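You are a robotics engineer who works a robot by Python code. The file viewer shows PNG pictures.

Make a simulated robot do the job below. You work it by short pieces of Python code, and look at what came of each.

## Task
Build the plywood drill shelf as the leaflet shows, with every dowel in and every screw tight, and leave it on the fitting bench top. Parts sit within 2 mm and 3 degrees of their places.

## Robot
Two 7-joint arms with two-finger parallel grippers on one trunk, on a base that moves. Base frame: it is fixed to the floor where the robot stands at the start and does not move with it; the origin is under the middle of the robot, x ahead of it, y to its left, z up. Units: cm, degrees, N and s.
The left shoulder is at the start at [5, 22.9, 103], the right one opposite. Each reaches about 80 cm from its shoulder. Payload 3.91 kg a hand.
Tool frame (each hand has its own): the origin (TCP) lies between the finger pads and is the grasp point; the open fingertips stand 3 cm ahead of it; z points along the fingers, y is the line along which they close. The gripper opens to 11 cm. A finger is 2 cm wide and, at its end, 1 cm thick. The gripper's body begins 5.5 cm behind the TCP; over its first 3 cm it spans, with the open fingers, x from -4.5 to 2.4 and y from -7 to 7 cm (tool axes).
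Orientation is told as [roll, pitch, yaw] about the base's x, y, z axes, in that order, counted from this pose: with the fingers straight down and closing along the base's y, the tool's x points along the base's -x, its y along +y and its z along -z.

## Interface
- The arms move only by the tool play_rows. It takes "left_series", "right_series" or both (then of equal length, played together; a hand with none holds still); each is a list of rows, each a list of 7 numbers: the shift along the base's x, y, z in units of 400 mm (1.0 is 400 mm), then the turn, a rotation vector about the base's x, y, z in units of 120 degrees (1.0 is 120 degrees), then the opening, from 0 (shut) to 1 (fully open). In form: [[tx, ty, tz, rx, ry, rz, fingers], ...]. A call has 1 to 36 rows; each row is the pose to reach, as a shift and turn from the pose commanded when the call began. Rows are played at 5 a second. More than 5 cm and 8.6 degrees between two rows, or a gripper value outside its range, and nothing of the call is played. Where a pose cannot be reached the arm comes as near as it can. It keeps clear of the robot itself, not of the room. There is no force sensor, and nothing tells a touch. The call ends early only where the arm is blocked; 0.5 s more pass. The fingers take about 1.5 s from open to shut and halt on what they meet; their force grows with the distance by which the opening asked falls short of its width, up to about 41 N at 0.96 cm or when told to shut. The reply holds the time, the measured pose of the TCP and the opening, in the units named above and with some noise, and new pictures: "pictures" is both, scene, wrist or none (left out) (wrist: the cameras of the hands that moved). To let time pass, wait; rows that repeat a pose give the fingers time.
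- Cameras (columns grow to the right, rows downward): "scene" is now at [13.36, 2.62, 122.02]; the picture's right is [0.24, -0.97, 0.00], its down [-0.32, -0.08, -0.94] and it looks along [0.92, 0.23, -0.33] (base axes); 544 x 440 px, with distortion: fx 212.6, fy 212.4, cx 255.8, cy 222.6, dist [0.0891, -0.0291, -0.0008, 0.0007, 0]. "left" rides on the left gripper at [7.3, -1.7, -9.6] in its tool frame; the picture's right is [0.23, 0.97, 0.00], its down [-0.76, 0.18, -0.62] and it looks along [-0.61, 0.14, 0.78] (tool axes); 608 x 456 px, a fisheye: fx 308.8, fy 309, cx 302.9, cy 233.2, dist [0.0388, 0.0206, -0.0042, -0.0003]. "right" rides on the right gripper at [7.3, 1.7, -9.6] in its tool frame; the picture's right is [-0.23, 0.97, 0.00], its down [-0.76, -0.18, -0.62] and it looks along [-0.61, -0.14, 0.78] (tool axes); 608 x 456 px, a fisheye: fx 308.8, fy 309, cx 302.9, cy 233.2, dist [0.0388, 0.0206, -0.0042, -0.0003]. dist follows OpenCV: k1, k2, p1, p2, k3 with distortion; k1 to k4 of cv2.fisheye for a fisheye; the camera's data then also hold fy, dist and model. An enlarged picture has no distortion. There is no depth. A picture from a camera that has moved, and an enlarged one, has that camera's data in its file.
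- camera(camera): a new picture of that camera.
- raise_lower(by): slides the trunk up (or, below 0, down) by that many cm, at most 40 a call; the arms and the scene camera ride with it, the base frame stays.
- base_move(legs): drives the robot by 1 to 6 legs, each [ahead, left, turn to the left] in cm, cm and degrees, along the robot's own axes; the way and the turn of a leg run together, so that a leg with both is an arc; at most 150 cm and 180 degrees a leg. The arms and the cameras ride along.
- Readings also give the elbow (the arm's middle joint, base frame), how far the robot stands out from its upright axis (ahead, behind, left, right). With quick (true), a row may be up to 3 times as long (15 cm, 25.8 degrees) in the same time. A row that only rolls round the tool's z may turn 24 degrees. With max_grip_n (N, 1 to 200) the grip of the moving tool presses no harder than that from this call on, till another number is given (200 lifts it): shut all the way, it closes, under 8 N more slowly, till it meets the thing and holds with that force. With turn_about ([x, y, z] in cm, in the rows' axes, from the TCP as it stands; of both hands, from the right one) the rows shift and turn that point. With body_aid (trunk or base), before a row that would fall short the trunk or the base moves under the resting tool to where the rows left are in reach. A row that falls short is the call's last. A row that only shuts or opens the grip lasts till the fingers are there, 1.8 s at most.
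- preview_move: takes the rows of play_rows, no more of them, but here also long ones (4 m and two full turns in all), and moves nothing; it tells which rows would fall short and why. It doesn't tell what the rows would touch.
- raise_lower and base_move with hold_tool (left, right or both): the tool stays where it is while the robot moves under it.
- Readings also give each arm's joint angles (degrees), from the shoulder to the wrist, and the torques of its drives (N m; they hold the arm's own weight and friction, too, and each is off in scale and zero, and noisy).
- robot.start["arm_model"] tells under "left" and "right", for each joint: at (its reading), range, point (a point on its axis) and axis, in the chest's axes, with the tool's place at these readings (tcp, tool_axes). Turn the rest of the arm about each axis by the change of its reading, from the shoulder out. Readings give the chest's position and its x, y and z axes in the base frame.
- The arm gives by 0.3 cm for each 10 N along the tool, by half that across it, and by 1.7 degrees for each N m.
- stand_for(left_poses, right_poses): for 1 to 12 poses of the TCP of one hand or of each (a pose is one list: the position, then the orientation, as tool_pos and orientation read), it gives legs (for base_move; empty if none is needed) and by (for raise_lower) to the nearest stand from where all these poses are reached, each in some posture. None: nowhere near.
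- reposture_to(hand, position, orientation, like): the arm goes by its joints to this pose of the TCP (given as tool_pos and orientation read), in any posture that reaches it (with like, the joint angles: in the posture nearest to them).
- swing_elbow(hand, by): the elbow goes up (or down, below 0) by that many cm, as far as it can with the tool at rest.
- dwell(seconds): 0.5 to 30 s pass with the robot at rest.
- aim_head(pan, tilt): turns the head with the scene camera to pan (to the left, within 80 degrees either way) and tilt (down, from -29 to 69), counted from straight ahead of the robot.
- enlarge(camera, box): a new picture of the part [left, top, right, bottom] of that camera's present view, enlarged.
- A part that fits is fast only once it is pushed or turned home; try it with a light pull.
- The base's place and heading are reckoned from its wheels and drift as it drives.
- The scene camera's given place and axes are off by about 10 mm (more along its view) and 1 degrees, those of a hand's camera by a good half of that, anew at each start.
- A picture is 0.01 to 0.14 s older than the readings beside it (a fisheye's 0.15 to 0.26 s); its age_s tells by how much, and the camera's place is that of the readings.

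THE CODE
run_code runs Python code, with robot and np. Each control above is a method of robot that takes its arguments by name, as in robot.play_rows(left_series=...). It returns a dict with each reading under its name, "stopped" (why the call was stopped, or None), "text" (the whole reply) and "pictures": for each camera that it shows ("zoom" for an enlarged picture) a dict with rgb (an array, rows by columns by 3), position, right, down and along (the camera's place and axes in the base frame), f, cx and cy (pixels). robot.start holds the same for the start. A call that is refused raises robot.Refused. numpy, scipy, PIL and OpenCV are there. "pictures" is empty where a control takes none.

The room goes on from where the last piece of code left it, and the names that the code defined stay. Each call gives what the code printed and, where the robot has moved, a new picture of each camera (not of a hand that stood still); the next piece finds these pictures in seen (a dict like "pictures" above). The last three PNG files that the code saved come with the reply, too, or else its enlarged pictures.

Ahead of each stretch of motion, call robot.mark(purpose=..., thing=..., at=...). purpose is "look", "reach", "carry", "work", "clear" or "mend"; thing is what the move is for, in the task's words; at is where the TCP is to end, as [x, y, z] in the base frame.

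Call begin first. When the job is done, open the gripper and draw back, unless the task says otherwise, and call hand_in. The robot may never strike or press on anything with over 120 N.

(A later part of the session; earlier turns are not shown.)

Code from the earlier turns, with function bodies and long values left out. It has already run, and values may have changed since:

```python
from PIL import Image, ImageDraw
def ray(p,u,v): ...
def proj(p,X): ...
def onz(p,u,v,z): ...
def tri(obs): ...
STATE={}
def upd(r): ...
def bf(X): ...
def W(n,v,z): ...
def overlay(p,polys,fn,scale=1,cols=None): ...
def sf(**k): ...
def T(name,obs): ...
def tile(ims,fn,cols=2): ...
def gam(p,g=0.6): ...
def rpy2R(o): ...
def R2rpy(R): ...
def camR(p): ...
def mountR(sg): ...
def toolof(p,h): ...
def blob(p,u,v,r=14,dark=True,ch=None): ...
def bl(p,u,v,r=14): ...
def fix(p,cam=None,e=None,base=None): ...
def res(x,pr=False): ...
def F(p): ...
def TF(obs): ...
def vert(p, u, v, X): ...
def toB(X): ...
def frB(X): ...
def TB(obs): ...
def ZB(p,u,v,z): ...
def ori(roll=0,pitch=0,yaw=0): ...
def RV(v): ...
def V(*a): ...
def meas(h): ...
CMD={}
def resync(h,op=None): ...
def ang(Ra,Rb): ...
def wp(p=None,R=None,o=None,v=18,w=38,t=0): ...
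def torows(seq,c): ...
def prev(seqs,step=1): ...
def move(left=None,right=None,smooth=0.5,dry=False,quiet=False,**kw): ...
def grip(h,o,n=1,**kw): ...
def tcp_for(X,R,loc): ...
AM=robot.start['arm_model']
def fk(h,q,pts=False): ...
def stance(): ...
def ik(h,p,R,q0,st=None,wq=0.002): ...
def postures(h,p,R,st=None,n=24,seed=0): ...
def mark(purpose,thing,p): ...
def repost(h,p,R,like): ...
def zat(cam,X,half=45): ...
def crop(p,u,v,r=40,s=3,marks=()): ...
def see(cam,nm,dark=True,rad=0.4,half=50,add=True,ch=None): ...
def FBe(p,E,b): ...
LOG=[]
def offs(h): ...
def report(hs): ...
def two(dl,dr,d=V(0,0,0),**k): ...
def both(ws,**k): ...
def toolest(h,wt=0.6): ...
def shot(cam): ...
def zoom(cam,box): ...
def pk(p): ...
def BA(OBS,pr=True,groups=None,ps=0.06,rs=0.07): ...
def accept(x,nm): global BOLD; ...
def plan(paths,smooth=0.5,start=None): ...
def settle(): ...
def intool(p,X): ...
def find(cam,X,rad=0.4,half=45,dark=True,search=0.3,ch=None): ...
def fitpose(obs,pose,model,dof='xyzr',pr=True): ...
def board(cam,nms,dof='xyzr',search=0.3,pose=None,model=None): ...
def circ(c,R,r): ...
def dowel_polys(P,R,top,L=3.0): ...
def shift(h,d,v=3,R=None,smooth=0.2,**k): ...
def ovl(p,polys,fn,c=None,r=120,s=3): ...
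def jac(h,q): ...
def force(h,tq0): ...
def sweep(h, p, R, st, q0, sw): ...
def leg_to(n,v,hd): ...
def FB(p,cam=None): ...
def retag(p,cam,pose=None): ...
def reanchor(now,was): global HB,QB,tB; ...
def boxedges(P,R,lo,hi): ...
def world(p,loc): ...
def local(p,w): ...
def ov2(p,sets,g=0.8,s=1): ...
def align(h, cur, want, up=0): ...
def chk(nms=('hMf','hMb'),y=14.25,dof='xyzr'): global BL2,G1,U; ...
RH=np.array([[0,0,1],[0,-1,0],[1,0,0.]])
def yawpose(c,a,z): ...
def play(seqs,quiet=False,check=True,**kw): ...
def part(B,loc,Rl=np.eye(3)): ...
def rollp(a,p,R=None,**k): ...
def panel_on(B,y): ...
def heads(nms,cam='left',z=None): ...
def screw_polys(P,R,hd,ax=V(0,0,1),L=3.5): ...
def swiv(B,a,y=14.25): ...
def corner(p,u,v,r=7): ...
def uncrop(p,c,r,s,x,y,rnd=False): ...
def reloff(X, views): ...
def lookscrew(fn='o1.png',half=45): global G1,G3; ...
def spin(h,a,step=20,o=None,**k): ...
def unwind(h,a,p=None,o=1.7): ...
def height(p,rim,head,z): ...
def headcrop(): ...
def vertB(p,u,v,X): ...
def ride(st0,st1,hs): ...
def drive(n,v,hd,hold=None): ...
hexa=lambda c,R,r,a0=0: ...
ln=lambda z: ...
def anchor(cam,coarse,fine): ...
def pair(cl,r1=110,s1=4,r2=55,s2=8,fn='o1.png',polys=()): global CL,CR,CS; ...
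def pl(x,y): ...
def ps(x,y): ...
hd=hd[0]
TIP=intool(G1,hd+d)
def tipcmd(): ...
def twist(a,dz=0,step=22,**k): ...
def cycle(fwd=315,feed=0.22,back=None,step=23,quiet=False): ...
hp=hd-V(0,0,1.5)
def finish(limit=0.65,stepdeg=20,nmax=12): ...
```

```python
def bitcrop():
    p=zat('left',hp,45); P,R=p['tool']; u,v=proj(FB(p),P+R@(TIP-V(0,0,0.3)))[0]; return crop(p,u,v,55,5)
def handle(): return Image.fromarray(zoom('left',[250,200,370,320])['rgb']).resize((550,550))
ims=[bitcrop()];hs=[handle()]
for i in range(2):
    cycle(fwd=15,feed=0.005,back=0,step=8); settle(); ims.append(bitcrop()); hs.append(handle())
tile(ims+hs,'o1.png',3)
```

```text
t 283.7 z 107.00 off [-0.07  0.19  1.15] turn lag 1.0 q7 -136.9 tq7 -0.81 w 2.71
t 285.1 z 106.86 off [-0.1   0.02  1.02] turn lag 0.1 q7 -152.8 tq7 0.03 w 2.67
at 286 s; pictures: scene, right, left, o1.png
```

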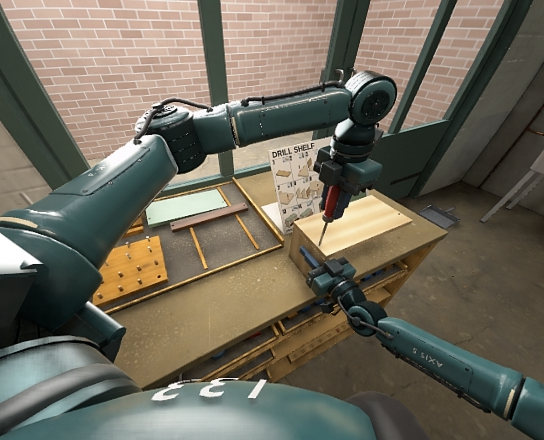

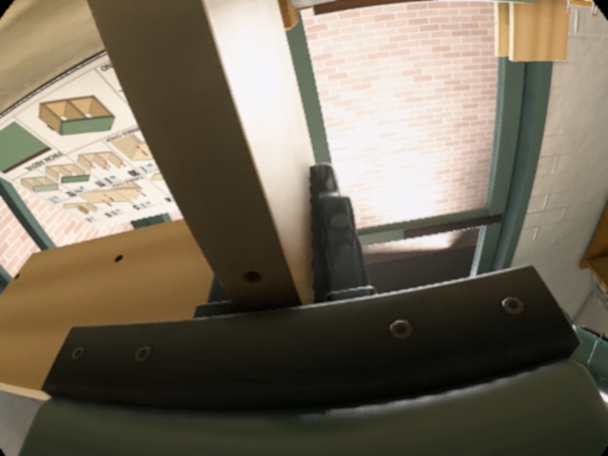

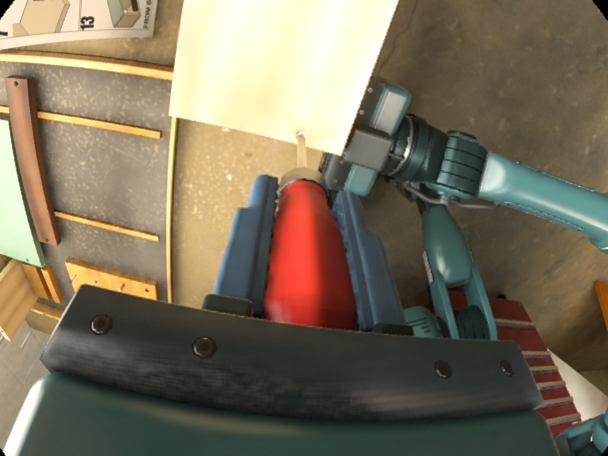

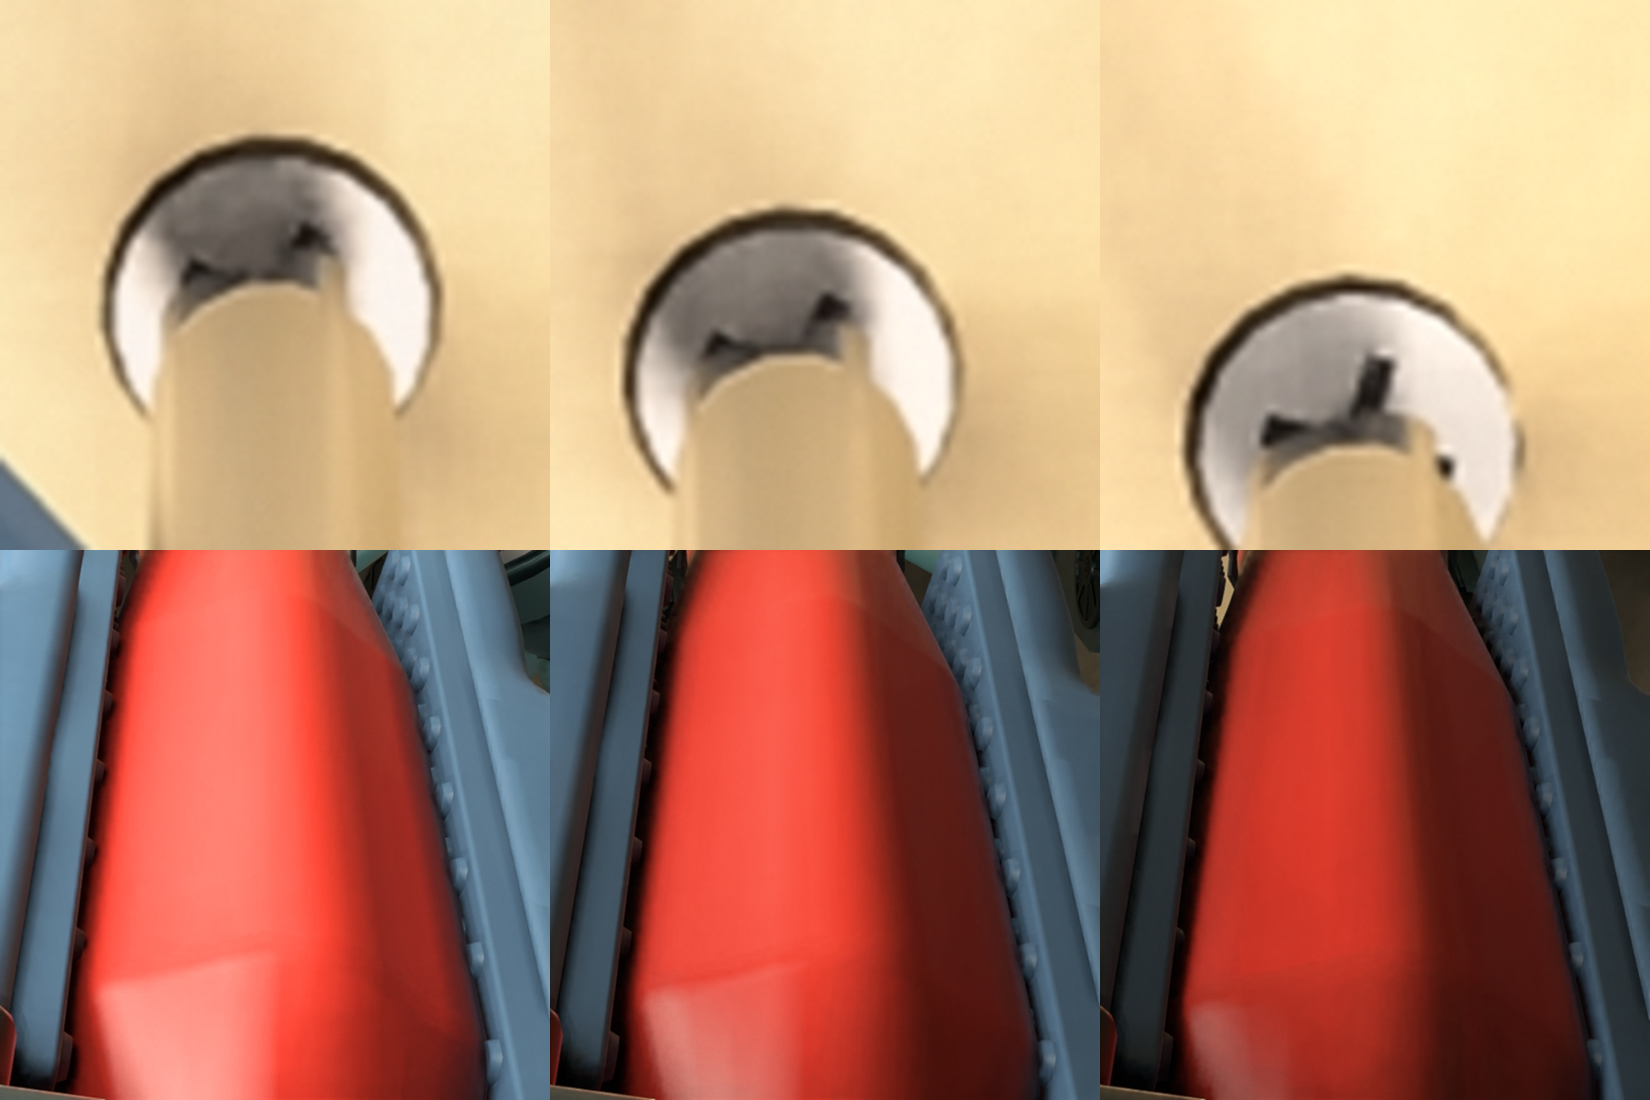

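```python
mark('clear','screw',CMD['left'][0]+V(0,0,5))
shift('left',V(0,0,4.5),v=8,smooth=0.3); settle()
G1=zat('left',hp+V(0,0,1),45);G3=zat('scene',hp+V(0,0,1.5),45); pair(hp+V(0,0,1.5),r1=147,s1=3)
print(stance())
for nm_,p,az in [('a',V(5,58,79.3),0),('b',V(5,64,79.3),-25),('c',V(5,50,79.3),0),('d',V(5,40,79.3),0)]:
    print(nm_); postures('left',p,RV([0,0,az])@RH,n=14)
```

```text
left cmd [  4.99  -8.59 110.35] [ 0.   0.  92.5] | off [-0.13  0.05  0.22] [-0.21  0.06  0.14] [ 0.05  0.13 -0.03] [ 0.    0.   -0.19] | w 2.67 
   q [96.6, 19.4, -79.9, 77.2, 93.6, -103.3, -153.3] tq [17.33, 0.25, 4.83, 0.43, -0.04, 0.03, 0.06] elbow [ 15.  19. 123.]
[-30.48  29.84 118.75 -55.49]
a
  m2 [  11.  -21.  144.   95.  -79.   88. -106.] [-15.  30.  90.]
  m0 [   9.  -23.  141.   95.  -77.   86. -107.] [-16.  30.  90.]
  m0 [-66.  37. -28.  95.  94. 105. 157.] [ -7.  67. 107.]
  m0 [-58.  46. -43.  95. 104. 115. 159.] [ -2.  66. 106.]
  m0 [122. 134. 137.  95. 104. 115. 159.] [ -2.  66. 106.]
  m0 [  9. -23. 141.  95. 103. -85.  73.] [-16.  30.  90.]
  m0 [   9.  -23.  141.   95.  -77.   85. -107.] [-16.  30.  90.]
  m0 [ -66.   37.  -28.   95.  -86. -105.  -23.] [ -7.  67. 107.]
  m0 [ -58.   46.  -43.   95.  -76. -115.  -21.] [ -2.  66. 106.]
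  m0 [ -58.   46.  -43.   95.  -76. -115.  -21.] [ -2.  66. 106.]
b
  m12 [ -16.  -11.  125.   72.  -73.  102. -107.] [-18.  44.  90.]
  m12 [ -15.  -10.  128.   72.  -75.  103. -106.] [-17.  44.  89.]
  m11 [ -15.  -10.  128.   72.  104. -104.   74.] [-17.  44.  89.]
  m6 [ -30.  -17.  101.   72.  -53.   88. -114.] [-23.  48.  93.]
  m6 [ -32.  -17.   98.   72.  -51.   87. -114.] [-24.  48.  93.]
  m0 [-54. -13.  60.  72. 164. -74.  46.] [-27.  56. 100.]
  m0 [ -60.   48.  -50.   72.  -89. -115.   -3.] [ -1.  66. 107.]
  m0 [  -7.   -2.  145.   72.  -91.  115. -105.] [-12.  43.  88.]
  m0 [ -60.   48.  -50.   72.  -89. -115.   -3.] [ -1.  66. 107.]
  m0 [ 120.  132.  130.   72.  -89. -115.   -3.] [ -1.  66. 107.]
c
  m1 [ -65.   22.  -16.  102. -100.  -90.  -36.] [-14.  66. 105.]
  m0 [ -50.   44.  -45.  102.  -79. -115.  -36.] [ -2.  64. 103.]
  m0 [-50.  44. -45. 102. 101. 115. 144.] [ -2.  64. 103.]
  m0 [-66.  18. -12. 102.  77.  85. 145.] [-16.  66. 105.]
  m0 [ -50.   44.  -45.  102.  -79. -115.  -36.] [ -2.  64. 103.]
  m0 [ -50.   44.  -45.  102.  -79. -115.  -36.] [ -2.  64. 103.]
  m0 [ 130.  136.  135.  102.  -79. -115.  -36.] [ -2.  64. 103.]
  m0 [130. 136. 135. 102. 101. 115. 144.] [ -2.  64. 103.]
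d
  m13 [ -53.   18.  -22.  106. -100.  -89.  -52.] [-14.  62.  99.]
  m8 [-58.  -8.   0. 106.  57.  63. 139.] [-27.  57. 101.]
  m3 [141. 143. 133. 106.  97. 112. 128.] [-3. 61. 98.]
  m0 [ -36.   39.  -51.  106.  -81. -115.  -52.] [-2. 60. 98.]
  m0 [ -57.  -23.   12.  106. -141.  -52.  -29.] [-31.  51. 101.]
  m0 [-36.  39. -51. 106.  99. 115. 128.] [-2. 60. 98.]
  m0 [ -36.   39.  -51.  106.  -81. -115.  -52.] [-2. 60. 98.]
  m0 [ -36.   39.  -51.  106.  -81. -115.  -52.] [-2. 60. 98.]
at 288 s; pictures: scene, right, left, o1.png
```

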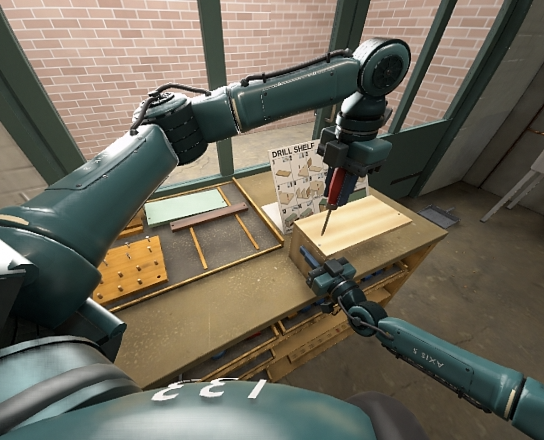

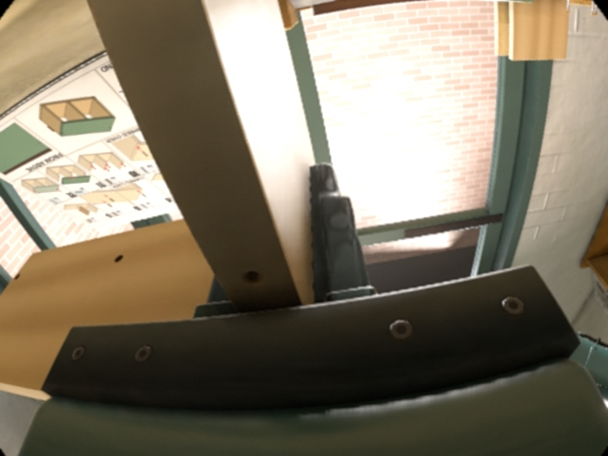

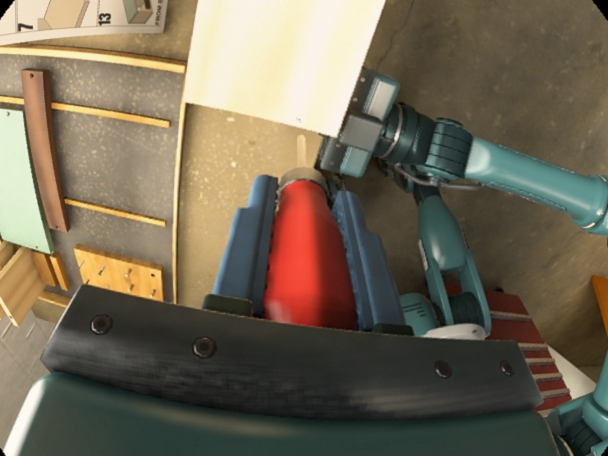

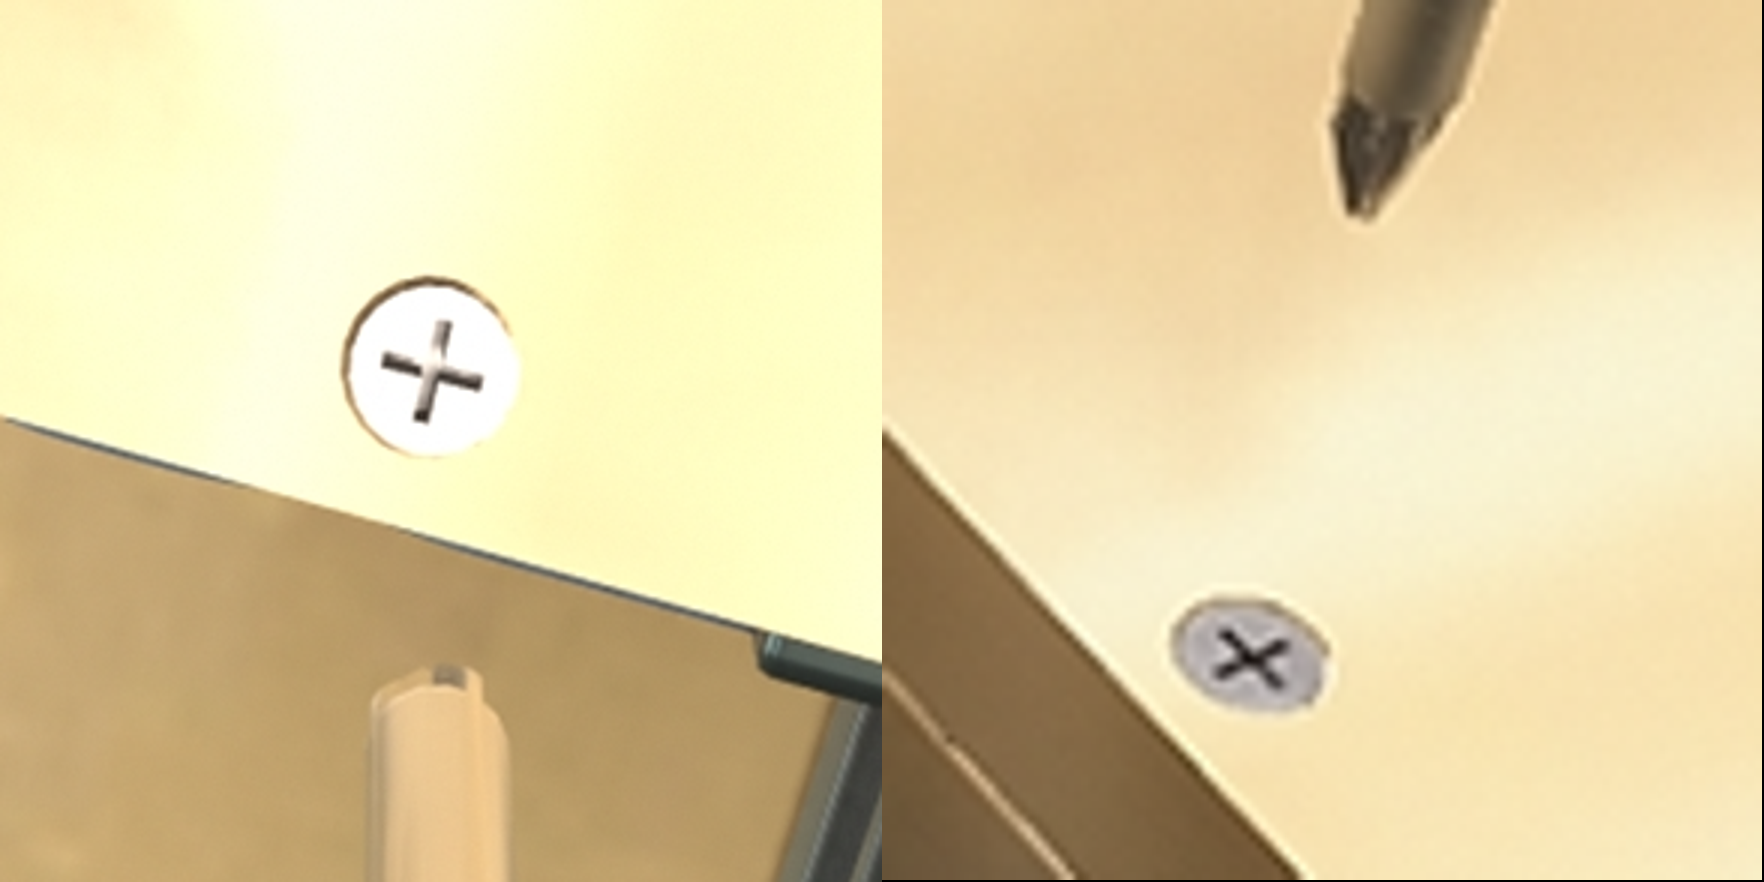

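```python
lo_,hi_=np.array(AM['left']['range']).T
def allsol(h,p,R,st,n=36):
    # analytic scan round the elbow circle
    sg=1 if h=='left' else -1; Q=RV([0,0,st[3]]); S=V(5,22.9*sg,0); Rc=Q.T@R; Wc=Q.T@(np.array(p)-19*R[:,2]-st[:3])
    d=Wc-S; L=np.linalg.norm(d); d/=L
    if L>61: return []
    a=(31.0**2-30.07**2+L*L)/(2*L); rr=np.sqrt(31**2-a*a); up=V(0,0,1)-d*d[2]; up/=np.linalg.norm(up); out=np.cross(up,d)*sg; res=[]
    for sw in np.arange(-180,180,360/n):
        E=S+a*d+rr*(np.cos(np.radians(sw))*up+np.sin(np.radians(sw))*out); u=(E-S)/31; f=(Wc-E)/np.linalg.norm(Wc-E)
        q1=np.degrees(np.arctan2(u[0],-u[2]));q2=np.degrees(np.arcsin(u[1]*sg));q4=np.degrees(np.arccos(np.clip(u@f,-1,1)));q6=np.degrees(np.arccos(np.clip(f@Rc[:,2],-1,1)))
        for (a1,a2) in((q1,q2),((q1+360)%360-180,180-q2)):
            q=V(a1,a2,0,q4,0,0,0); P=fk(h,q,True)[2]; f0=P[5]-P[3]; f0-=u*(f0@u); f1=f-u*(f@u)
            t=np.degrees(np.arctan2(np.cross(f0,f1)@u,f0@f1)); q[2]=t*SG3[h]
            for s6 in(1,-1):
                q[4]=0;q[5]=s6*q6;q[6]=0; z0=fk(h,q)[1][:,2]; z0=z0-f*(z0@f); z1=Rc[:,2]-f*(Rc[:,2]@f)
                q[4]=SG5[h]*np.degrees(np.arctan2(np.cross(z0,z1)@f,z0@z1)); x0=fk(h,q)[1][:,0]
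                q[6]=SG7[h]*np.degrees(np.arctan2(np.cross(x0,Rc[:,0])@Rc[:,2],x0@Rc[:,0]))
                res.append((min((q-lo_).min(),(hi_-q).min()),sw,q.copy(),Q@E+st[:3]))
    return res
SG3={};SG5={};SG7={}
for h in('left','right'):
    m=AM[h];P=np.array(m['point']);SG3[h]=np.sign(np.dot(m['axis'][2],P[3]-P[1]));SG5[h]=np.sign(np.dot(m['axis'][4],P[5]-P[3]));SG7[h]=np.sign(np.dot(m['axis'][6],m['tool_axes'][2]))
def best(h,p,R,st,k=2,neg=None):
    r=[x for x in allsol(h,p,R,st) if neg is None or (x[2][5]<0)==neg]
    return sorted(r,key=lambda o:-o[0])[:k]
for st in (V(-30.4,29.8,119,-55.5),V(-30.4,29.8,128,-55.5),V(-30.4,22,119,-20),V(-30.4,22,119,-30)):
    print(st)
    for v in (26,34,42,50,58,64):
        W_=RV([0,0,-st[3]])@(V(-14,v,79.3)-st[:3])
        print('  v',v,'wrist',W_.round(0),[('m%.0f'%m,q.round(0).tolist(),el.round(0).tolist()) for m,sw,q,el in best('left',V(5,v,79.3),RH,st,1,True)])
```

```text
[-30.4  29.8 119.  -55.5]
  v 26 wrist [ 12.  11. -40.] [('m26', [-30.0, 6.0, -29.0, 93.0, -101.0, -89.0, -64.0], [-15.0, 53.0, 92.0])]
  v 34 wrist [  6.  16. -40.] [('m24', [-42.0, 10.0, -23.0, 97.0, -103.0, -86.0, -55.0], [-16.0, 59.0, 96.0])]
  v 42 wrist [ -1.  20. -40.] [('m17', [-49.0, 24.0, -29.0, 98.0, -94.0, -97.0, -45.0], [-10.0, 63.0, 100.0])]
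  v 50 wrist [ -7.  25. -40.] [('m9', [-57.0, 29.0, -27.0, 94.0, -91.0, -99.0, -33.0], [-9.0, 66.0, 104.0])]
  v 58 wrist [-14.  29. -40.] [('m6', [-60.0, 37.0, -33.0, 87.0, -83.0, -106.0, -18.0], [-6.0, 67.0, 107.0])]
  v 64 wrist [-19.  33. -40.] [('m6', [-2.0, -13.0, 141.0, 78.0, 102.0, -89.0, 72.0], [-15.0, 35.0, 89.0])]
[-30.4  29.8 128.  -55.5]
  v 26 wrist [ 12.  11. -49.] [('m25', [-21.0, 3.0, -29.0, 68.0, -100.0, -90.0, -49.0], [-14.0, 49.0, 99.0])]
  v 34 wrist [  6.  16. -49.] [('m27', [-32.0, 6.0, -24.0, 73.0, -103.0, -88.0, -42.0], [-15.0, 54.0, 102.0])]
  v 42 wrist [ -1.  20. -49.] [('m25', [-41.0, 7.0, -16.0, 73.0, -108.0, -85.0, -31.0], [-17.0, 58.0, 105.0])]
  v 50 wrist [ -7.  25. -49.] [('m21', [-45.0, 18.0, -24.0, 69.0, -97.0, -92.0, -22.0], [-13.0, 61.0, 107.0])]
  v 58 wrist [-14.  29. -49.] [('m17', [-49.0, -4.0, 23.0, 61.0, -142.0, -71.0, 3.0], [-24.0, 56.0, 108.0])]
  v 64 wrist [-19.  33. -49.] [('m17', [-49.0, 22.0, -24.0, 51.0, -93.0, -95.0, 2.0], [-12.0, 63.0, 109.0])]
[-30.4  22.  119.  -20. ]
  v 26 wrist [ 14.   9. -40.] [('m38', [-13.0, 18.0, -54.0, 91.0, -95.0, -77.0, -68.0], [-21.0, 53.0, 90.0])]
  v 34 wrist [ 11.  17. -40.] [('m41', [-21.0, 29.0, -47.0, 97.0, -96.0, -74.0, -60.0], [-22.0, 59.0, 94.0])]
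  v 42 wrist [  9.  24. -40.] [('m38', [-27.0, 41.0, -45.0, 98.0, -94.0, -77.0, -50.0], [-21.0, 64.0, 98.0])]
  v 50 wrist [  6.  32. -40.] [('m33', [-29.0, 53.0, -47.0, 96.0, -89.0, -82.0, -38.0], [-18.0, 68.0, 103.0])]
  v 58 wrist [  3.  39. -40.] [('m27', [-30.0, 63.0, -53.0, 90.0, -85.0, -88.0, -24.0], [-15.0, 70.0, 107.0])]
  v 64 wrist [  1.  45. -40.] [('m27', [-39.0, 64.0, -43.0, 83.0, -88.0, -85.0, -13.0], [-16.0, 71.0, 108.0])]
[-30.4  22.  119.  -30. ]
  v 26 wrist [ 12.  12. -40.] [('m36', [-26.0, 13.0, -37.0, 93.0, -105.0, -73.0, -64.0], [-23.0, 52.0, 92.0])]
  v 34 wrist [  8.  19. -40.] [('m34', [-32.0, 26.0, -36.0, 98.0, -100.0, -77.0, -57.0], [-21.0, 58.0, 95.0])]
  v 42 wrist [  4.  26. -40.] [('m29', [-37.0, 40.0, -39.0, 99.0, -94.0, -84.0, -46.0], [-17.0, 64.0, 100.0])]
  v 50 wrist [  0.  32. -40.] [('m23', [-40.0, 52.0, -43.0, 95.0, -87.0, -92.0, -34.0], [-13.0, 67.0, 104.0])]
  v 58 wrist [ -4.  39. -40.] [('m17', [-41.0, 60.0, -49.0, 88.0, -81.0, -98.0, -19.0], [-10.0, 68.0, 107.0])]
  v 64 wrist [ -7.  45. -40.] [('m20', [9.0, -3.0, 127.0, 80.0, 83.0, -95.0, 72.0], [-11.0, 35.0, 88.0])]
at 288 s; pictures: none, as the robot has not moved
```

```python
for h in('left','right'): print(h,AM[h]['range'])
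ims=[shot(c) for c in('scene','left','right')]
tile([gam(p,0.8) for p in ims],'o1.png',2)
```

```text
left [[-66.0, 170.0], [-23.0, 147.0], [-147.0, 147.0], [2.0, 144.0], [-164.0, 164.0], [-115.0, 115.0], [-172.0, 172.0]]
right [[-66.0, 170.0], [-23.0, 147.0], [-147.0, 147.0], [2.0, 144.0], [-164.0, 164.0], [-115.0, 115.0], [-172.0, 172.0]]
at 288 s; pictures: o1.png
```

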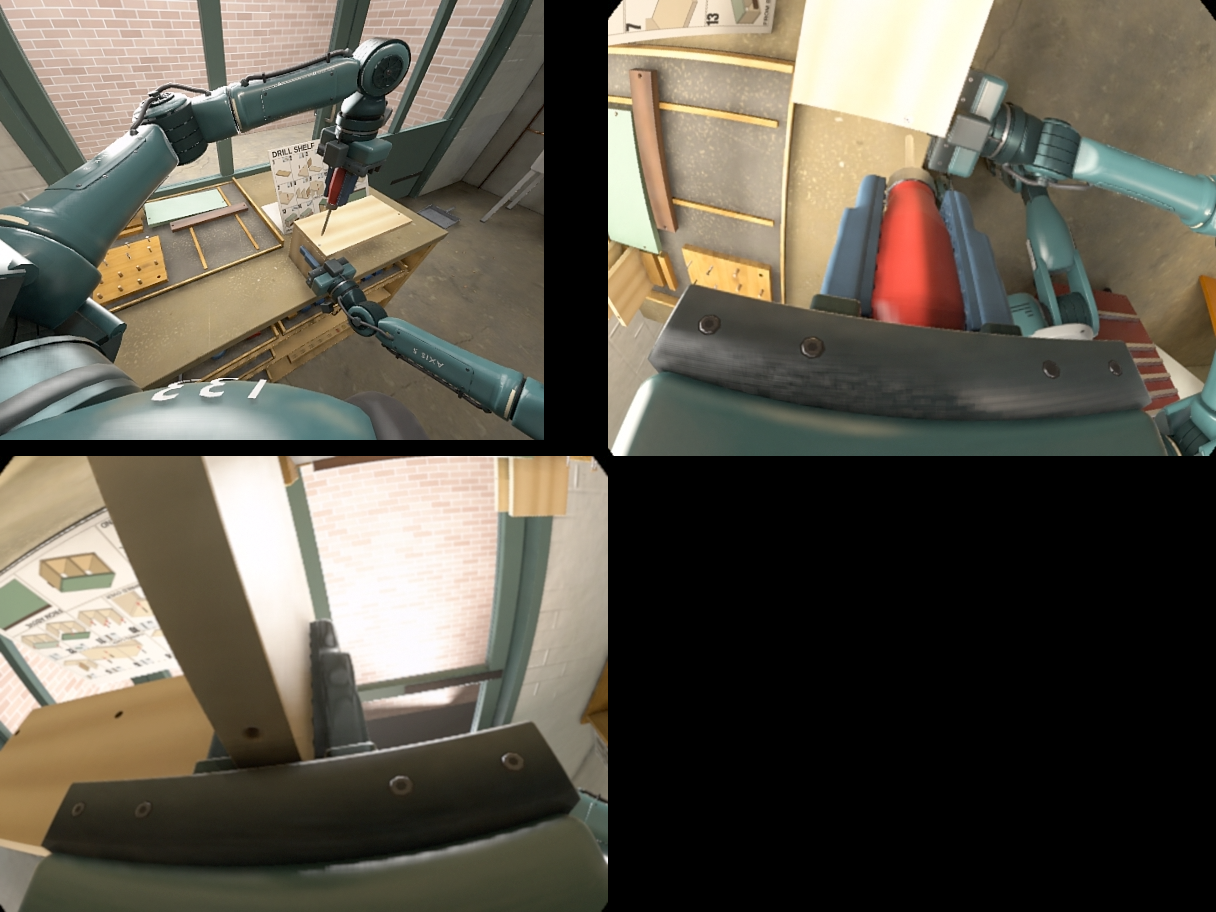

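```python
np.set_printoptions(precision=2,suppress=True,linewidth=200)
last=None
for L in LOG:
    key=(L[0],tuple(np.round(L[1]/3)),tuple(np.round(R2rpy(L[2])/30)))
    if key!=last: print(L[0],L[1].round(1),R2rpy(L[2]).round(0),np.round(L[7]),L[8].round(1))
    last=key
```

```text
left [29.6 21.4 87.6] [-9.  0. -0.] [ 92.  19. -86.  59.  96. -89.  41.] [-29.9  12.2 103.1  -1.3]
right [29.5 -0.1 87.6] [ 9.  0. -0.] [  98.   19.  -98.   58.  -74.   83. -143.] [-29.9  12.2 103.1  -1.3]
left [29.7 20.  83.5] [-9.  0. -0.] [ 87.  17. -87.  58.  93. -85.  41.] [-29.9  12.2 103.1  -1.3]
right [29.7  0.8 83.5] [ 9.  0. -0.] [  94.   18.  -99.   57.  -76.   80. -143.] [-29.9  12.2 103.1  -1.3]
left [29.7 19.8 86. ] [-9.  0. -0.] [ 91.  17. -88.  57.  95. -87.  41.] [-29.8  12.2 103.1  -1.3]
right [29.7  1.4 86. ] [ 9.  0. -0.] [  96.   17. -100.   56.  -74.   82. -143.] [-29.8  12.2 103.1  -1.3]
left [ 9.5 12.2 81.7] [-9.  0. -0.] [ 88.  24. -92. 108.  88. -81.  85.] [-29.9  12.2 103.1  -1.3]
right [ 9.5 -6.2 81.7] [ 9.  0. -0.] [ 101.   53. -107.  118.  -85.   73. -118.] [-29.9  12.2 103.1  -1.3]
left [24.3 32.1 87. ] [0. 0. 0.] [ 93.  38. -90.  82.  92. -92.  45.] [-29.8  12.3 103.2  -1.3]
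right [  2. -18.  97.] [0. 0. 0.] [ 121.   74.  -97.  126.  -69.  103. -127.] [-29.8  12.3 103.2  -1.3]
left [24.3 32.1 87. ] [0. 0. 0.] [ 93.  38. -90.  82.  92. -92.  45.] [-29.8  12.3 103.2  -1.3]
left [24.3 32.  83.9] [0. 0. 0.] [ 90.  38. -91.  82.  90. -89.  45.] [-29.8  12.3 103.2  -1.3]
left [ 5.8 17.2 85. ] [0. 0. 0.] [ 92.  28. -91. 118.  92. -90.  91.] [-29.8  12.2 103.   -1.3]
left [ 6.1 17.1 82. ] [0. 0. 0.] [ 90.  28. -92. 117.  89. -88.  90.] [-30.   12.2 103.2  -1.3]
left [ 6.1 17.1 83. ] [0. 0. 0.] [ 91.  28. -93. 117.  90. -88.  90.] [-29.7  12.1 103.1  -1.3]
left [  6.1  17.1 100.4] [0. 0. 0.] [ 94.  28. -91. 117.  93. -90.  90.] [-30.   12.2 117.9  -1.3]
right [  2. -18. 112.] [0. 0. 0.] [ 123.   74.  -98.  126.  -68.  103. -127.] [-30.   12.2 117.9  -1.3]
left [50.7 43.  97.6] [  0.   0. -90.] [ 88.  76. -92.  38.  93. -87. -74.] [-29.8  30.1 118.5 -54.3]
left [50.5 43.2 88.9] [  0.   0. -91.] [ 72.  72. -91.  32. 103. -76. -78.] [-29.8  30.1 118.5 -54.3]
left [ 6.  17.2 92.1] [0. 0. 0.] [ 79.  62. -95. 134.  76. -83. 128.] [-29.8  30.1 118.5 -54.3]
left [ 6.1 17.2 90.4] [0. 0. 0.] [ 77.  62. -96. 133.  74. -82. 128.] [-29.8  30.1 118.3 -54.3]
left [ 6.1 17.2 88.3] [0. 0. 0.] [ 76.  61. -97. 132.  72. -81. 128.] [-30.   30.2 118.3 -54.3]
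left [ 6.  17.2 89.6] [0. 0. 0.] [ 77.  61. -98. 133.  72. -80. 128.] [-29.7  30.  118.4 -54.3]
left [ 11.8 -10.7  88. ] [   0.    0. -180.] [ 79.  14. -94.  57.  85. -79. -82.] [-29.7  30.1 118.7 -54.3]
left [40.3 45.  87.7] [ 0.  0. -0.] [  78.   96. -102.   77.   97.  -66.   33.] [-29.7  30.  118.8 -54.3]
right [ -6.  -10.8  84.5] [-180.   90.    0.] [  49.   40. -100.   89. -110.  -34.  -14.] [-29.8  30.1 118.8 -54.3]
right [  6.7 -10.9  83.4] [-180.   90.    0.] [  52.   17.  -99.   64. -110.  -32.   -6.] [-29.8  30.  118.8 -54.3]
right [  6.7 -10.9  85.4] [-90.  88.  90.] [  53.   19.  -97.   69. -108.  -29.   -8.] [-29.8  30.  118.8 -54.3]
right [ 6.7 -8.  87.8] [  0. -90.   0.] [ 54.  21. -97.  79. -93. -27. 154.] [-29.8  30.1 118.8 -54.3]
left [40.4 45.  84.2] [ 0.  0. -0.] [  74.   93. -106.   74.  101.  -59.   32.] [-29.8  30.1 118.8 -54.3]
left [ 4.  -2.2 97.5] [  0.   0. -90.] [ 88.  28. -92.  97.  88. -88.  34.] [-29.7  30.  118.7 -54.3]
left [ 4.7 -6.2 94.8] [  0.   0. -90.] [ 86.  22. -93.  85.  87. -85.  28.] [-29.8  30.1 118.5 -54.3]
left [ 5.  -8.1 99. ] [  0.   0. -90.] [ 90.  19. -91.  80.  90. -89.  26.] [-29.7  30.1 118.7 -54.3]
left [ 4.9 -7.9 96.8] [  0.   0. -90.] [ 88.  19. -92.  81.  88. -87.  26.] [-29.7  30.1 118.7 -54.3]
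left [ 4.9 -7.9 96.5] [ 0.  0. 90.] [  88.   19.  -93.   81.   88.  -86. -154.] [-29.8  30.1 118.7 -54.3]
left [ 4.9 -7.9 96.9] [ 0.  0. 42.] [ 88.  19. -92.  80.  88. -87. 158.] [-29.7  30.  118.6 -54.3]
left [ 4.9 -7.8 96.6] [ 0.  0. 87.] [  89.   19.  -94.   80.   90.  -86. -158.] [-29.8  30.1 118.7 -54.3]
left [ 4.9 -7.8 96.9] [ 0.  0. 42.] [ 89.  19. -93.  80.  89. -86. 158.] [-29.8  30.1 118.8 -54.3]
left [ 4.9 -7.8 96.1] [0. 0. 7.] [ 88.  19. -92.  81.  88. -86. 123.] [-29.9  30.2 118.7 -54.3]
left [ 4.9 -7.8 96.1] [  0.   0. -28.] [ 88.  19. -93.  81.  88. -86.  88.] [-29.8  30.1 118.9 -54.3]
left [ 43.   8. 101.] [  0. -25. -90.] [ 83.  56. -79.  54. 100. -73. -40.] [-29.6  30.  119.2 -54.3]
left [ 50.   4. 103.] [  0. -45. -80.] [ 81.  45. -68.  27. 108. -62. -54.] [-29.6  30.  119.2 -54.3]
left [ 46.  42. 110.] [  0.   0. -85.] [  94.   85.  -73.   59.   79. -108.  -58.] [-29.6  30.  119.  -54.3]
right [ 6.7 -8.  90.3] [  0. -90.   0.] [ 55.  23. -95.  83. -88. -25. 148.] [-29.6  30.  119.  -54.3]
left [ 42.7 -48.9 109.9] [  0.  -0. -91.] [  94.   85.  -73.   59.   79. -108.  -58.] [-33.9 -53.6 118.9 -60. ]
right [ -1.4 -94.8  90.2] [-39. -90.  33.] [ 55.  23. -95.  83. -88. -25. 148.] [-33.9 -53.6 118.9 -60. ]
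left [ 46.3 -50.8 109.9] [  0.  -0. -92.] [  94.   85.  -73.   59.   79. -108.  -58.] [-30.3 -54.  118.9 -61. ]
right [  1.3 -95.9  90.3] [ -9. -90.   2.] [ 55.  23. -95.  83. -88. -25. 148.] [-30.3 -54.  118.9 -61. ]
left [ 50.4 -47.2 102. ] [  0.   0. -90.] [ 84.  82. -76.  43.  84. -95. -68.] [-30.3 -54.  118.9 -61. ]
left [ 50.3 -47.2  92.4] [  0.   0. -90.] [ 68.  80. -80.  40.  96. -80. -70.] [-30.3 -54.  118.9 -61. ]
left [ 50.1 -47.2 101.9] [  0.   0. -90.] [ 81.  82. -72.  44.  83. -95. -68.] [-30.3 -54.  118.9 -61. ]
left [ 44.1  46.  108.6] [ -0.  -0. -83.] [  87.   86.  -67.   55.   78. -106.  -62.] [-32.   29.  119.  -53.4]
right [ 4.8 -8.4 90.2] [-26. -90.  27.] [ 55.  23. -95.  83. -88. -25. 148.] [-32.   29.  119.  -53.4]
left [ 46.5  43.8 108.5] [ -0.  -0. -85.] [  87.   86.  -67.   55.   78. -106.  -62.] [-30.3  29.5 118.9 -55.5]
right [ 5.2 -9.  90.3] [-41. -90.  40.] [ 55.  23. -95.  83. -88. -25. 148.] [-30.3  29.5 118.9 -55.5]
left [  4.9  -7.8 109.7] [  0.   0. -60.] [  98.   22.  -84.   81.   96. -100.   55.] [-30.5  29.8 119.1 -55.5]
right [ 6.7 -8.  87.8] [  0. -90.   0.] [ 55.  18. -98.  76. -94. -27. 156.] [-30.5  29.8 119.1 -55.5]
left [  4.7  -8.2 109.1] [  0.   0. -18.] [ 99.  21. -86.  80.  97. -99.  97.] [-30.4  29.6 118.9 -55.5]
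left [  5.   -8.6 107.7] [ 0.  0. 87.] [  94.   20.  -81.   79.   91. -101. -158.] [-30.4  29.7 119.2 -55.5]
left [  5.2  -8.5 107.7] [  0.   0. 132.] [  94.   20.  -82.   78.   92. -100. -114.] [-30.4  29.8 119.3 -55.5]
left [  5.   -8.6 110.3] [ 0.  0. 93.] [  97.   19.  -80.   77.   94. -103. -153.] [-30.5  29.8 118.8 -55.5]
at 288 s; pictures: none, as the robot has not moved
```

```python
st=stance(); print(st)
for v_ in (48,52,56,60,64):
  for yw in (-15,0,10):
    R=RV([0,0,yw])@RH; p=V(3.5,v_,79.4)
    b=best('left',p,R,st,1,neg=True)
    if b: print(v_,yw,'m%.0f'%b[0][0],b[0][1],b[0][2].round(0),b[0][3].round(0))
print({k:v for k,v in STATE.items() if 'out' in k or 'stand' in k})
print(STATE.keys())
```

```text
[-30.48  29.84 118.75 -55.49]
48 -15 m11 -40.0 [ -55.   37.  -38.   92.  -97. -102.  -31.] [ -5.  66. 105.]
48 0 m10 -40.0 [ -56.   27.  -29.   96.  -94. -100.  -36.] [-10.  66. 103.]
48 10 m10 -40.0 [-56.  18. -22.  97. -93. -98. -40.] [-15.  64. 102.]
52 -15 m9 -40.0 [ -56.   40.  -41.   88.  -94. -106.  -25.] [ -4.  66. 106.]
52 0 m8 -40.0 [ -56.   34.  -35.   93.  -87. -107.  -29.] [ -7.  66. 104.]
52 10 m7 -40.0 [ -55.   29.  -31.   95.  -83. -108.  -33.] [ -9.  66. 103.]
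56 -15 m5 -40.0 [ -58.   42.  -44.   83.  -91. -110.  -17.] [ -3.  67. 106.]
56 0 m4 -40.0 [ -57.   38.  -39.   89.  -82. -111.  -22.] [ -5.  66. 105.]
56 10 m6 -30.0 [ -60.   29.  -27.   92.  -83. -106.  -26.] [-10.  67. 105.]
60 -15 m6 150.0 [ -7. -17. 133.  77. 105. -98.  71.] [-18.  37.  89.]
60 0 m3 50.0 [ -63.  -16.   33.   84. -151.  -60.    9.] [-31.  56. 105.]
60 10 m4 -30.0 [ -62.   33.  -30.   88.  -78. -108.  -18.] [ -8.  67. 107.]
64 -15 m11 150.0 [-13. -12. 131.  70. 106. -98.  71.] [-18.  41.  89.]
64 0 m6 150.0 [ -5. -17. 135.  79. 109. -85.  71.] [-18.  36.  89.]
64 10 m4 60.0 [ -59.  -19.   41.   84. -150.  -55.   10.] [-31.  53. 104.]
{'stands out': [61.1, 29.5, 38.0, 37.2], "right joints allow a turn about the tool's z of": [10.0, -360.0], "left joints allow a turn about the tool's z of": [10.0, -320.0]}
dict_keys(['stopped', 'time', 'left_tool_pos', 'left_orientation', 'left_width', 'left_joint angles', 'left_joint torques', 'left_elbow', 'right_tool_pos', 'right_orientation', 'right_width', 'right_joint angles', 'right_joint torques', 'right_elbow', 'trunk travel left (down, up)', 'robot x, y, heading', 'stands out', 'chest position', 'chest axes', 'head pan, tilt', 'arm_model', "right joints allow a turn about the tool's z of", 'stopped in leg 1', "left joints allow a turn about the tool's z of"])
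at 288 s; pictures: none, as the robot has not moved
```

```python
def fkB(h,q,st=None):
    st=stance() if st is None else st; Q=RV([0,0,st[3]]); X,R,P=fk(h,q,True)
    return Q@X+st[:3],Q@R,Q@P[3]+st[:3],Q@P[5]+st[:3]
def jpath(h,qs,n=6,pr=True,tip=None):
    out=[]
    for a,b in zip(qs[:-1],qs[1:]):
        for s in np.arange(1,n+1)/n:
            q=np.array(a)*(1-s)+np.array(b)*s; X,R,E,Wr=fkB(h,q); out.append((X,R))
            if pr: print(q.round(0),'tcp',X.round(0),'z',R[:,2].round(1),'tip',(X+R@(V(0,0,3) if tip is None else tip)).round(0),'el',E.round(0),'wr',Wr.round(0))
    return out
PARK=V(3.5,48,79.4)
qn=np.array(STATE['left_joint angles'])
for z_ in(79.4,83,87):
    print(z_,[(int(b[0]),b[1],b[2].round(0)) for b in best('left',V(3.5,48,z_),RH,st,2,neg=True)])
qp=best('left',V(5,48,86),RH,st,1,neg=True)[0][2]
jp=jpath('left',[qn,qp],12,tip=TIP)
```

```text
79.4 [(10, np.float64(-40.0), array([ -56.,   27.,  -29.,   96.,  -94., -100.,  -36.])), (7, np.float64(-50.0), array([ -51.,   33.,  -38.,   96.,  -87., -108.,  -36.]))]
83 [(6, np.float64(-50.0), array([ -57.,   35.,  -36.,  104.,  -89., -109.,  -40.])), (4, np.float64(-40.0), array([ -62.,   29.,  -27.,  104.,  -95., -101.,  -40.]))]
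87 [(2, np.float64(-50.0), array([ -63.,   38.,  -33.,  113.,  -92., -109.,  -43.])), (0, np.float64(-50.0), array([ 117.,  142.,  147.,  113.,  -92., -109.,  -43.]))]
[  83.   21.  -76.   80.   78. -103. -144.] tcp [  7.  -8. 102.] z [ 0.1  0.  -1. ] tip [ 8. -7. 88.] el [ 16.  20. 116.] wr [  6.  -8. 121.]
[  70.   22.  -71.   83.   63. -104. -135.] tcp [ 9. -6. 94.] z [ 0.2  0.  -1. ] tip [11. -5. 80.] el [ 15.  21. 109.] wr [  6.  -7. 113.]
[  57.   24.  -67.   86.   47. -104. -126.] tcp [10. -3. 86.] z [ 0.2  0.1 -1. ] tip [13. -1. 73.] el [ 14.  24. 103.] wr [  5.  -4. 105.]
[  43.   25.  -63.   88.   32. -104. -116.] tcp [11.  2. 80.] z [ 0.3  0.1 -0.9] tip [15.  4. 67.] el [12. 28. 98.] wr [ 4. -1. 98.]
[  30.   26.  -59.   91.   17. -104. -107.] tcp [11.  7. 75.] z [ 0.4  0.2 -0.9] tip [17. 10. 62.] el [10. 33. 95.] wr [ 3.  4. 91.]
[  17.   28.  -54.   94.    1. -104.  -98.] tcp [11. 14. 71.] z [ 0.5  0.2 -0.8] tip [18. 17. 59.] el [ 7. 39. 92.] wr [ 1. 10. 86.]
[   3.   29.  -50.   97.  -14. -104.  -88.] tcp [10. 21. 69.] z [ 0.6  0.3 -0.7] tip [19. 25. 59.] el [ 4. 44. 91.] wr [-2. 16. 82.]
[ -10.   31.  -46.  100.  -29. -104.  -79.] tcp [10. 28. 69.] z [ 0.7  0.3 -0.6] tip [20. 33. 60.] el [ 1. 50. 92.] wr [-4. 23. 80.]
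[ -23.   32.  -42.  103.  -45. -104.  -70.] tcp [ 9. 35. 70.] z [ 0.8  0.3 -0.4] tip [21. 40. 64.] el [-1. 55. 93.] wr [-7. 30. 79.]
[ -37.   33.  -37.  106.  -60. -104.  -61.] tcp [ 8. 41. 73.] z [ 0.9  0.3 -0.3] tip [21. 45. 69.] el [-4. 60. 97.] wr [-10.  36.  79.]
[ -50.   35.  -33.  108.  -76. -105.  -51.] tcp [ 6. 46. 78.] z [ 1.   0.2 -0.1] tip [20. 48. 76.] el [ -6.  64. 101.] wr [-12.  43.  80.]
[ -63.   36.  -29.  111.  -91. -105.  -42.] tcp [ 5. 49. 83.] z [1. 0. 0.] tip [18. 49. 83.] el [ -7.  67. 106.] wr [-14.  49.  83.]
at 288 s; pictures: none, as the robot has not moved
```

```python
print(STATE['trunk travel left (down, up)'])
def tilt(a,yaw=0,roll=0):
    # tool tilted from straight down towards +n by a (camera on top when level), then yawed; roll about its own z
    return RV([0,0,yaw])@RV([0,-a,0])@ori(0,0,180)@RV([0,0,roll])
print(tilt(90).round(1),RH.round(1))
for v1,z1,v2 in((45,108,49),(52,104,49),(55,104,47)):
    path=[wp(V(8,0,114),ori(0,0,110),v=25,w=60),wp(V(30,32,110),tilt(25,0,0),v=25,w=60),wp(V(38,v1,z1),tilt(80),v=25),wp(V(18,v1,90),RH,v=25),wp(V(3.5,v2,83),RH),wp(V(3.5,v2,79.4),RH)]
    r=move(left=path,dry=True); print(r.keys())
```

```text
[-40.9, 9.4]
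[[ 0. -0.  1.]
 [-0. -1.  0.]
 [ 1. -0. -0.]] [[ 0.  0.  1.]
 [ 0. -1.  0.]
 [ 1.  0.  0.]]
31 rows: left hand would fall short: row 24, 25, 26, 27, 28, 29, 30, 31 (row 24: joint 3, 6 at its end (1 is at the shoulder); short by 4.8 cm and 1.0 degrees; another posture of the arm reaches the last pose; with body_aid the robot looks for a place from which the rows are in reach)
dict_keys(['stopped', 'text', 'left hand would fall short', 'pictures'])
31 rows: left hand would fall short: row 23, 24, 25, 26, 27, 28, 29, 30, 31 (row 23: joint 2, 3 at its end (1 is at the shoulder); short by 3.9 cm and 2.0 degrees; another posture of the arm reaches the last pose; with body_aid the robot looks for a place from which the rows are in reach)
dict_keys(['stopped', 'text', 'left hand would fall short', 'pictures'])
31 rows: left hand would fall short: row 23, 24, 25, 26, 27, 28, 29, 30, 31 (row 23: joint 2, 3 at its end (1 is at the shoulder); short by 4.7 cm and 2.0 degrees; another posture of the arm reaches the last pose; with body_aid the robot looks for a place from which the rows are in reach)
dict_keys(['stopped', 'text', 'left hand would fall short', 'pictures'])
at 288 s; pictures: scene
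```

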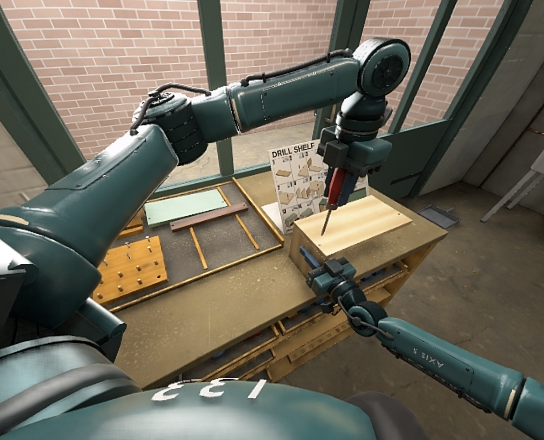

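```python
def sols(h,p,R,st=None,neg=True,mm=8):
    return [x for x in allsol(h,p,R,stance() if st is None else st) if x[0]>mm and (neg is None or (x[2][5]<0)==neg)]
def jcheck(h,qa,qb,tip,st=None,n=24):
    Xa=fkB(h,qa,st)[0];Xb=fkB(h,qb,st)[0]; d=(Xb-Xa)/np.linalg.norm(Xb-Xa); dev=0;low=1e9;lt=1e9;L=0;lx=Xa
    for s in np.arange(1,n+1)/n:
        X,R,E,Wr=fkB(h,np.array(qa)*(1-s)+np.array(qb)*s,st); e=X-Xa; t=np.clip(e@d,0,np.linalg.norm(Xb-Xa)); dev=max(dev,np.linalg.norm(e-t*d)); low=min(low,X[2]); lt=min(lt,(X+R@tip)[2]); L+=np.linalg.norm(X-lx); lx=X
    return dev,low,lt,L
A_=V(22,25,112); qa=ik('left',A_,ori(0,0,150),qn+V(0,20,0,20,0,0,60))[0]; print('qa',qa)
res_=[]
for pB in (V(25,50,98),V(18,50,95),V(30,52,100),V(14,50,92)):
  for a in (90,80):
    for m,sw,q,E in sols('left',pB,tilt(a)):
        if q[0]<20 and q[1]<70:
            res_.append((pB,a,m,sw,q,E,jcheck('left',qa,q,TIP)))
for r_ in res_: print(r_[0],r_[1],'m%.0f'%r_[2],r_[3],r_[4].round(0),r_[5].round(0),np.round(r_[6],1))
```

```text
qa [  99.66   85.79  -75.96  115.72  101.44 -110.89 -122.37]
[25. 50. 98.] 90 m10 110.0 [-56.   3.  47. 126. -67. -22. -73.] [-22.  61. 101.] [24.3 94.  93.  80.5]
[25. 50. 98.] 90 m17 120.0 [-49.  -2.  52. 126. -59. -14. -86.] [-23.  57.  99.] [25.6 95.  94.7 85.6]
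[25. 50. 98.] 90 m15 130.0 [ -42.   -8.   57.  126.  -28.   -8. -121.] [-24.  53.  96.] [27.4 95.1 94.8 92.5]
[25. 50. 98.] 80 m10 -160.0 [ 19. -13. 106. 130.  51. -64. 120.] [-9. 27. 90.] [ 30.4  95.6  92.9 106.6]
[25. 50. 98.] 80 m8 110.0 [ -58.    5.   51.  130.  -26.  -24. -108.] [-21.  62. 102.] [24.7 92.6 88.4 81.8]
[25. 50. 98.] 80 m14 120.0 [ -51.   -0.   55.  130.   -9.  -21. -131.] [-23.  58.  99.] [25.7 93.7 90.2 86.2]
[25. 50. 98.] 80 m14 130.0 [ -43.   -5.   60.  130.   11.  -22. -156.] [-23.  55.  96.] [26.7 94.8 91.8 90.6]
[25. 50. 98.] 80 m8 160.0 [-18. -15.  78. 130.  45. -36. 152.] [-20.  42.  90.] [ 28.4  95.6  92.9 100.3]
[ 30.  52. 100.] 90 m16 -180.0 [ -0.  -7.  89. 120.  59. -40. 128.] [-12.  37.  88.] [ 28.7  97.9  97.6 103.9]
[ 30.  52. 100.] 90 m16 -170.0 [  9.  -7.  96. 120.  59. -48. 122.] [-9. 33. 88.] [ 29.4  97.9  97.6 105.1]
[ 30.  52. 100.] 90 m18 -160.0 [ 17.  -5. 102. 120.  58. -56. 116.] [-6. 30. 89.] [ 30.2  97.9  97.6 106.1]
[ 30.  52. 100.] 90 m11 110.0 [-55.  14.  53. 120. -50. -22. -82.] [-17.  63. 102.] [22.8 95.4 93.6 79.4]
[ 30.  52. 100.] 90 m18 120.0 [ -48.    9.   57.  120.  -36.  -16. -101.] [-18.  60.  98.] [23.9 96.5 95.5 84.1]
[ 30.  52. 100.] 90 m24 130.0 [ -41.    4.   61.  120.   -9.  -13. -134.] [-18.  57.  95.] [25.2 97.2 96.3 89.6]
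[ 30.  52. 100.] 90 m11 150.0 [-25.  -3.  71. 120.  44. -19. 161.] [-17.  49.  91.] [27.1 97.9 97.6 98.2]
[ 30.  52. 100.] 90 m18 160.0 [-17.  -5.  77. 120.  54. -26. 146.] [-16.  45.  89.] [ 27.7  97.9  97.6 100.6]
[ 30.  52. 100.] 90 m17 170.0 [ -9.  -6.  83. 120.  58. -33. 136.] [-14.  41.  88.] [ 28.2  97.9  97.6 102.5]
[ 30.  52. 100.] 80 m20 -180.0 [ -0.  -3.  89. 124.  44. -52. 143.] [-10.  38.  88.] [26.7 98.1 95.4 98.3]
[ 30.  52. 100.] 80 m20 -170.0 [  9.  -3.  94. 124.  44. -58. 135.] [-7. 34. 88.] [ 27.6  98.1  95.4 100.1]
[ 30.  52. 100.] 80 m20 -160.0 [ 17.  -2. 100. 124.  43. -64. 128.] [-4. 31. 89.] [ 28.7  98.1  95.4 101.8]
[ 30.  52. 100.] 80 m8 110.0 [ -58.   16.   58.  124.  -12.  -26. -114.] [-16.  64. 103.] [22.4 94.1 89.3 79.9]
[ 30.  52. 100.] 80 m16 120.0 [ -50.   11.   61.  124.    2.  -25. -134.] [-17.  61.  99.] [23.  95.7 91.6 83.2]
[ 30.  52. 100.] 80 m18 130.0 [ -42.    7.   65.  124.   16.  -27. -154.] [-17.  58.  96.] [23.7 97.  93.6 86.4]
[ 30.  52. 100.] 80 m10 160.0 [-17.  -1.  78. 124.  39. -40. 162.] [-15.  46.  89.] [25.4 98.1 95.4 94.2]
[ 30.  52. 100.] 80 m20 170.0 [ -9.  -3.  84. 124.  42. -46. 152.] [-13.  42.  88.] [26.  98.1 95.4 96.3]
at 288 s; pictures: none, as the robot has not moved
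```

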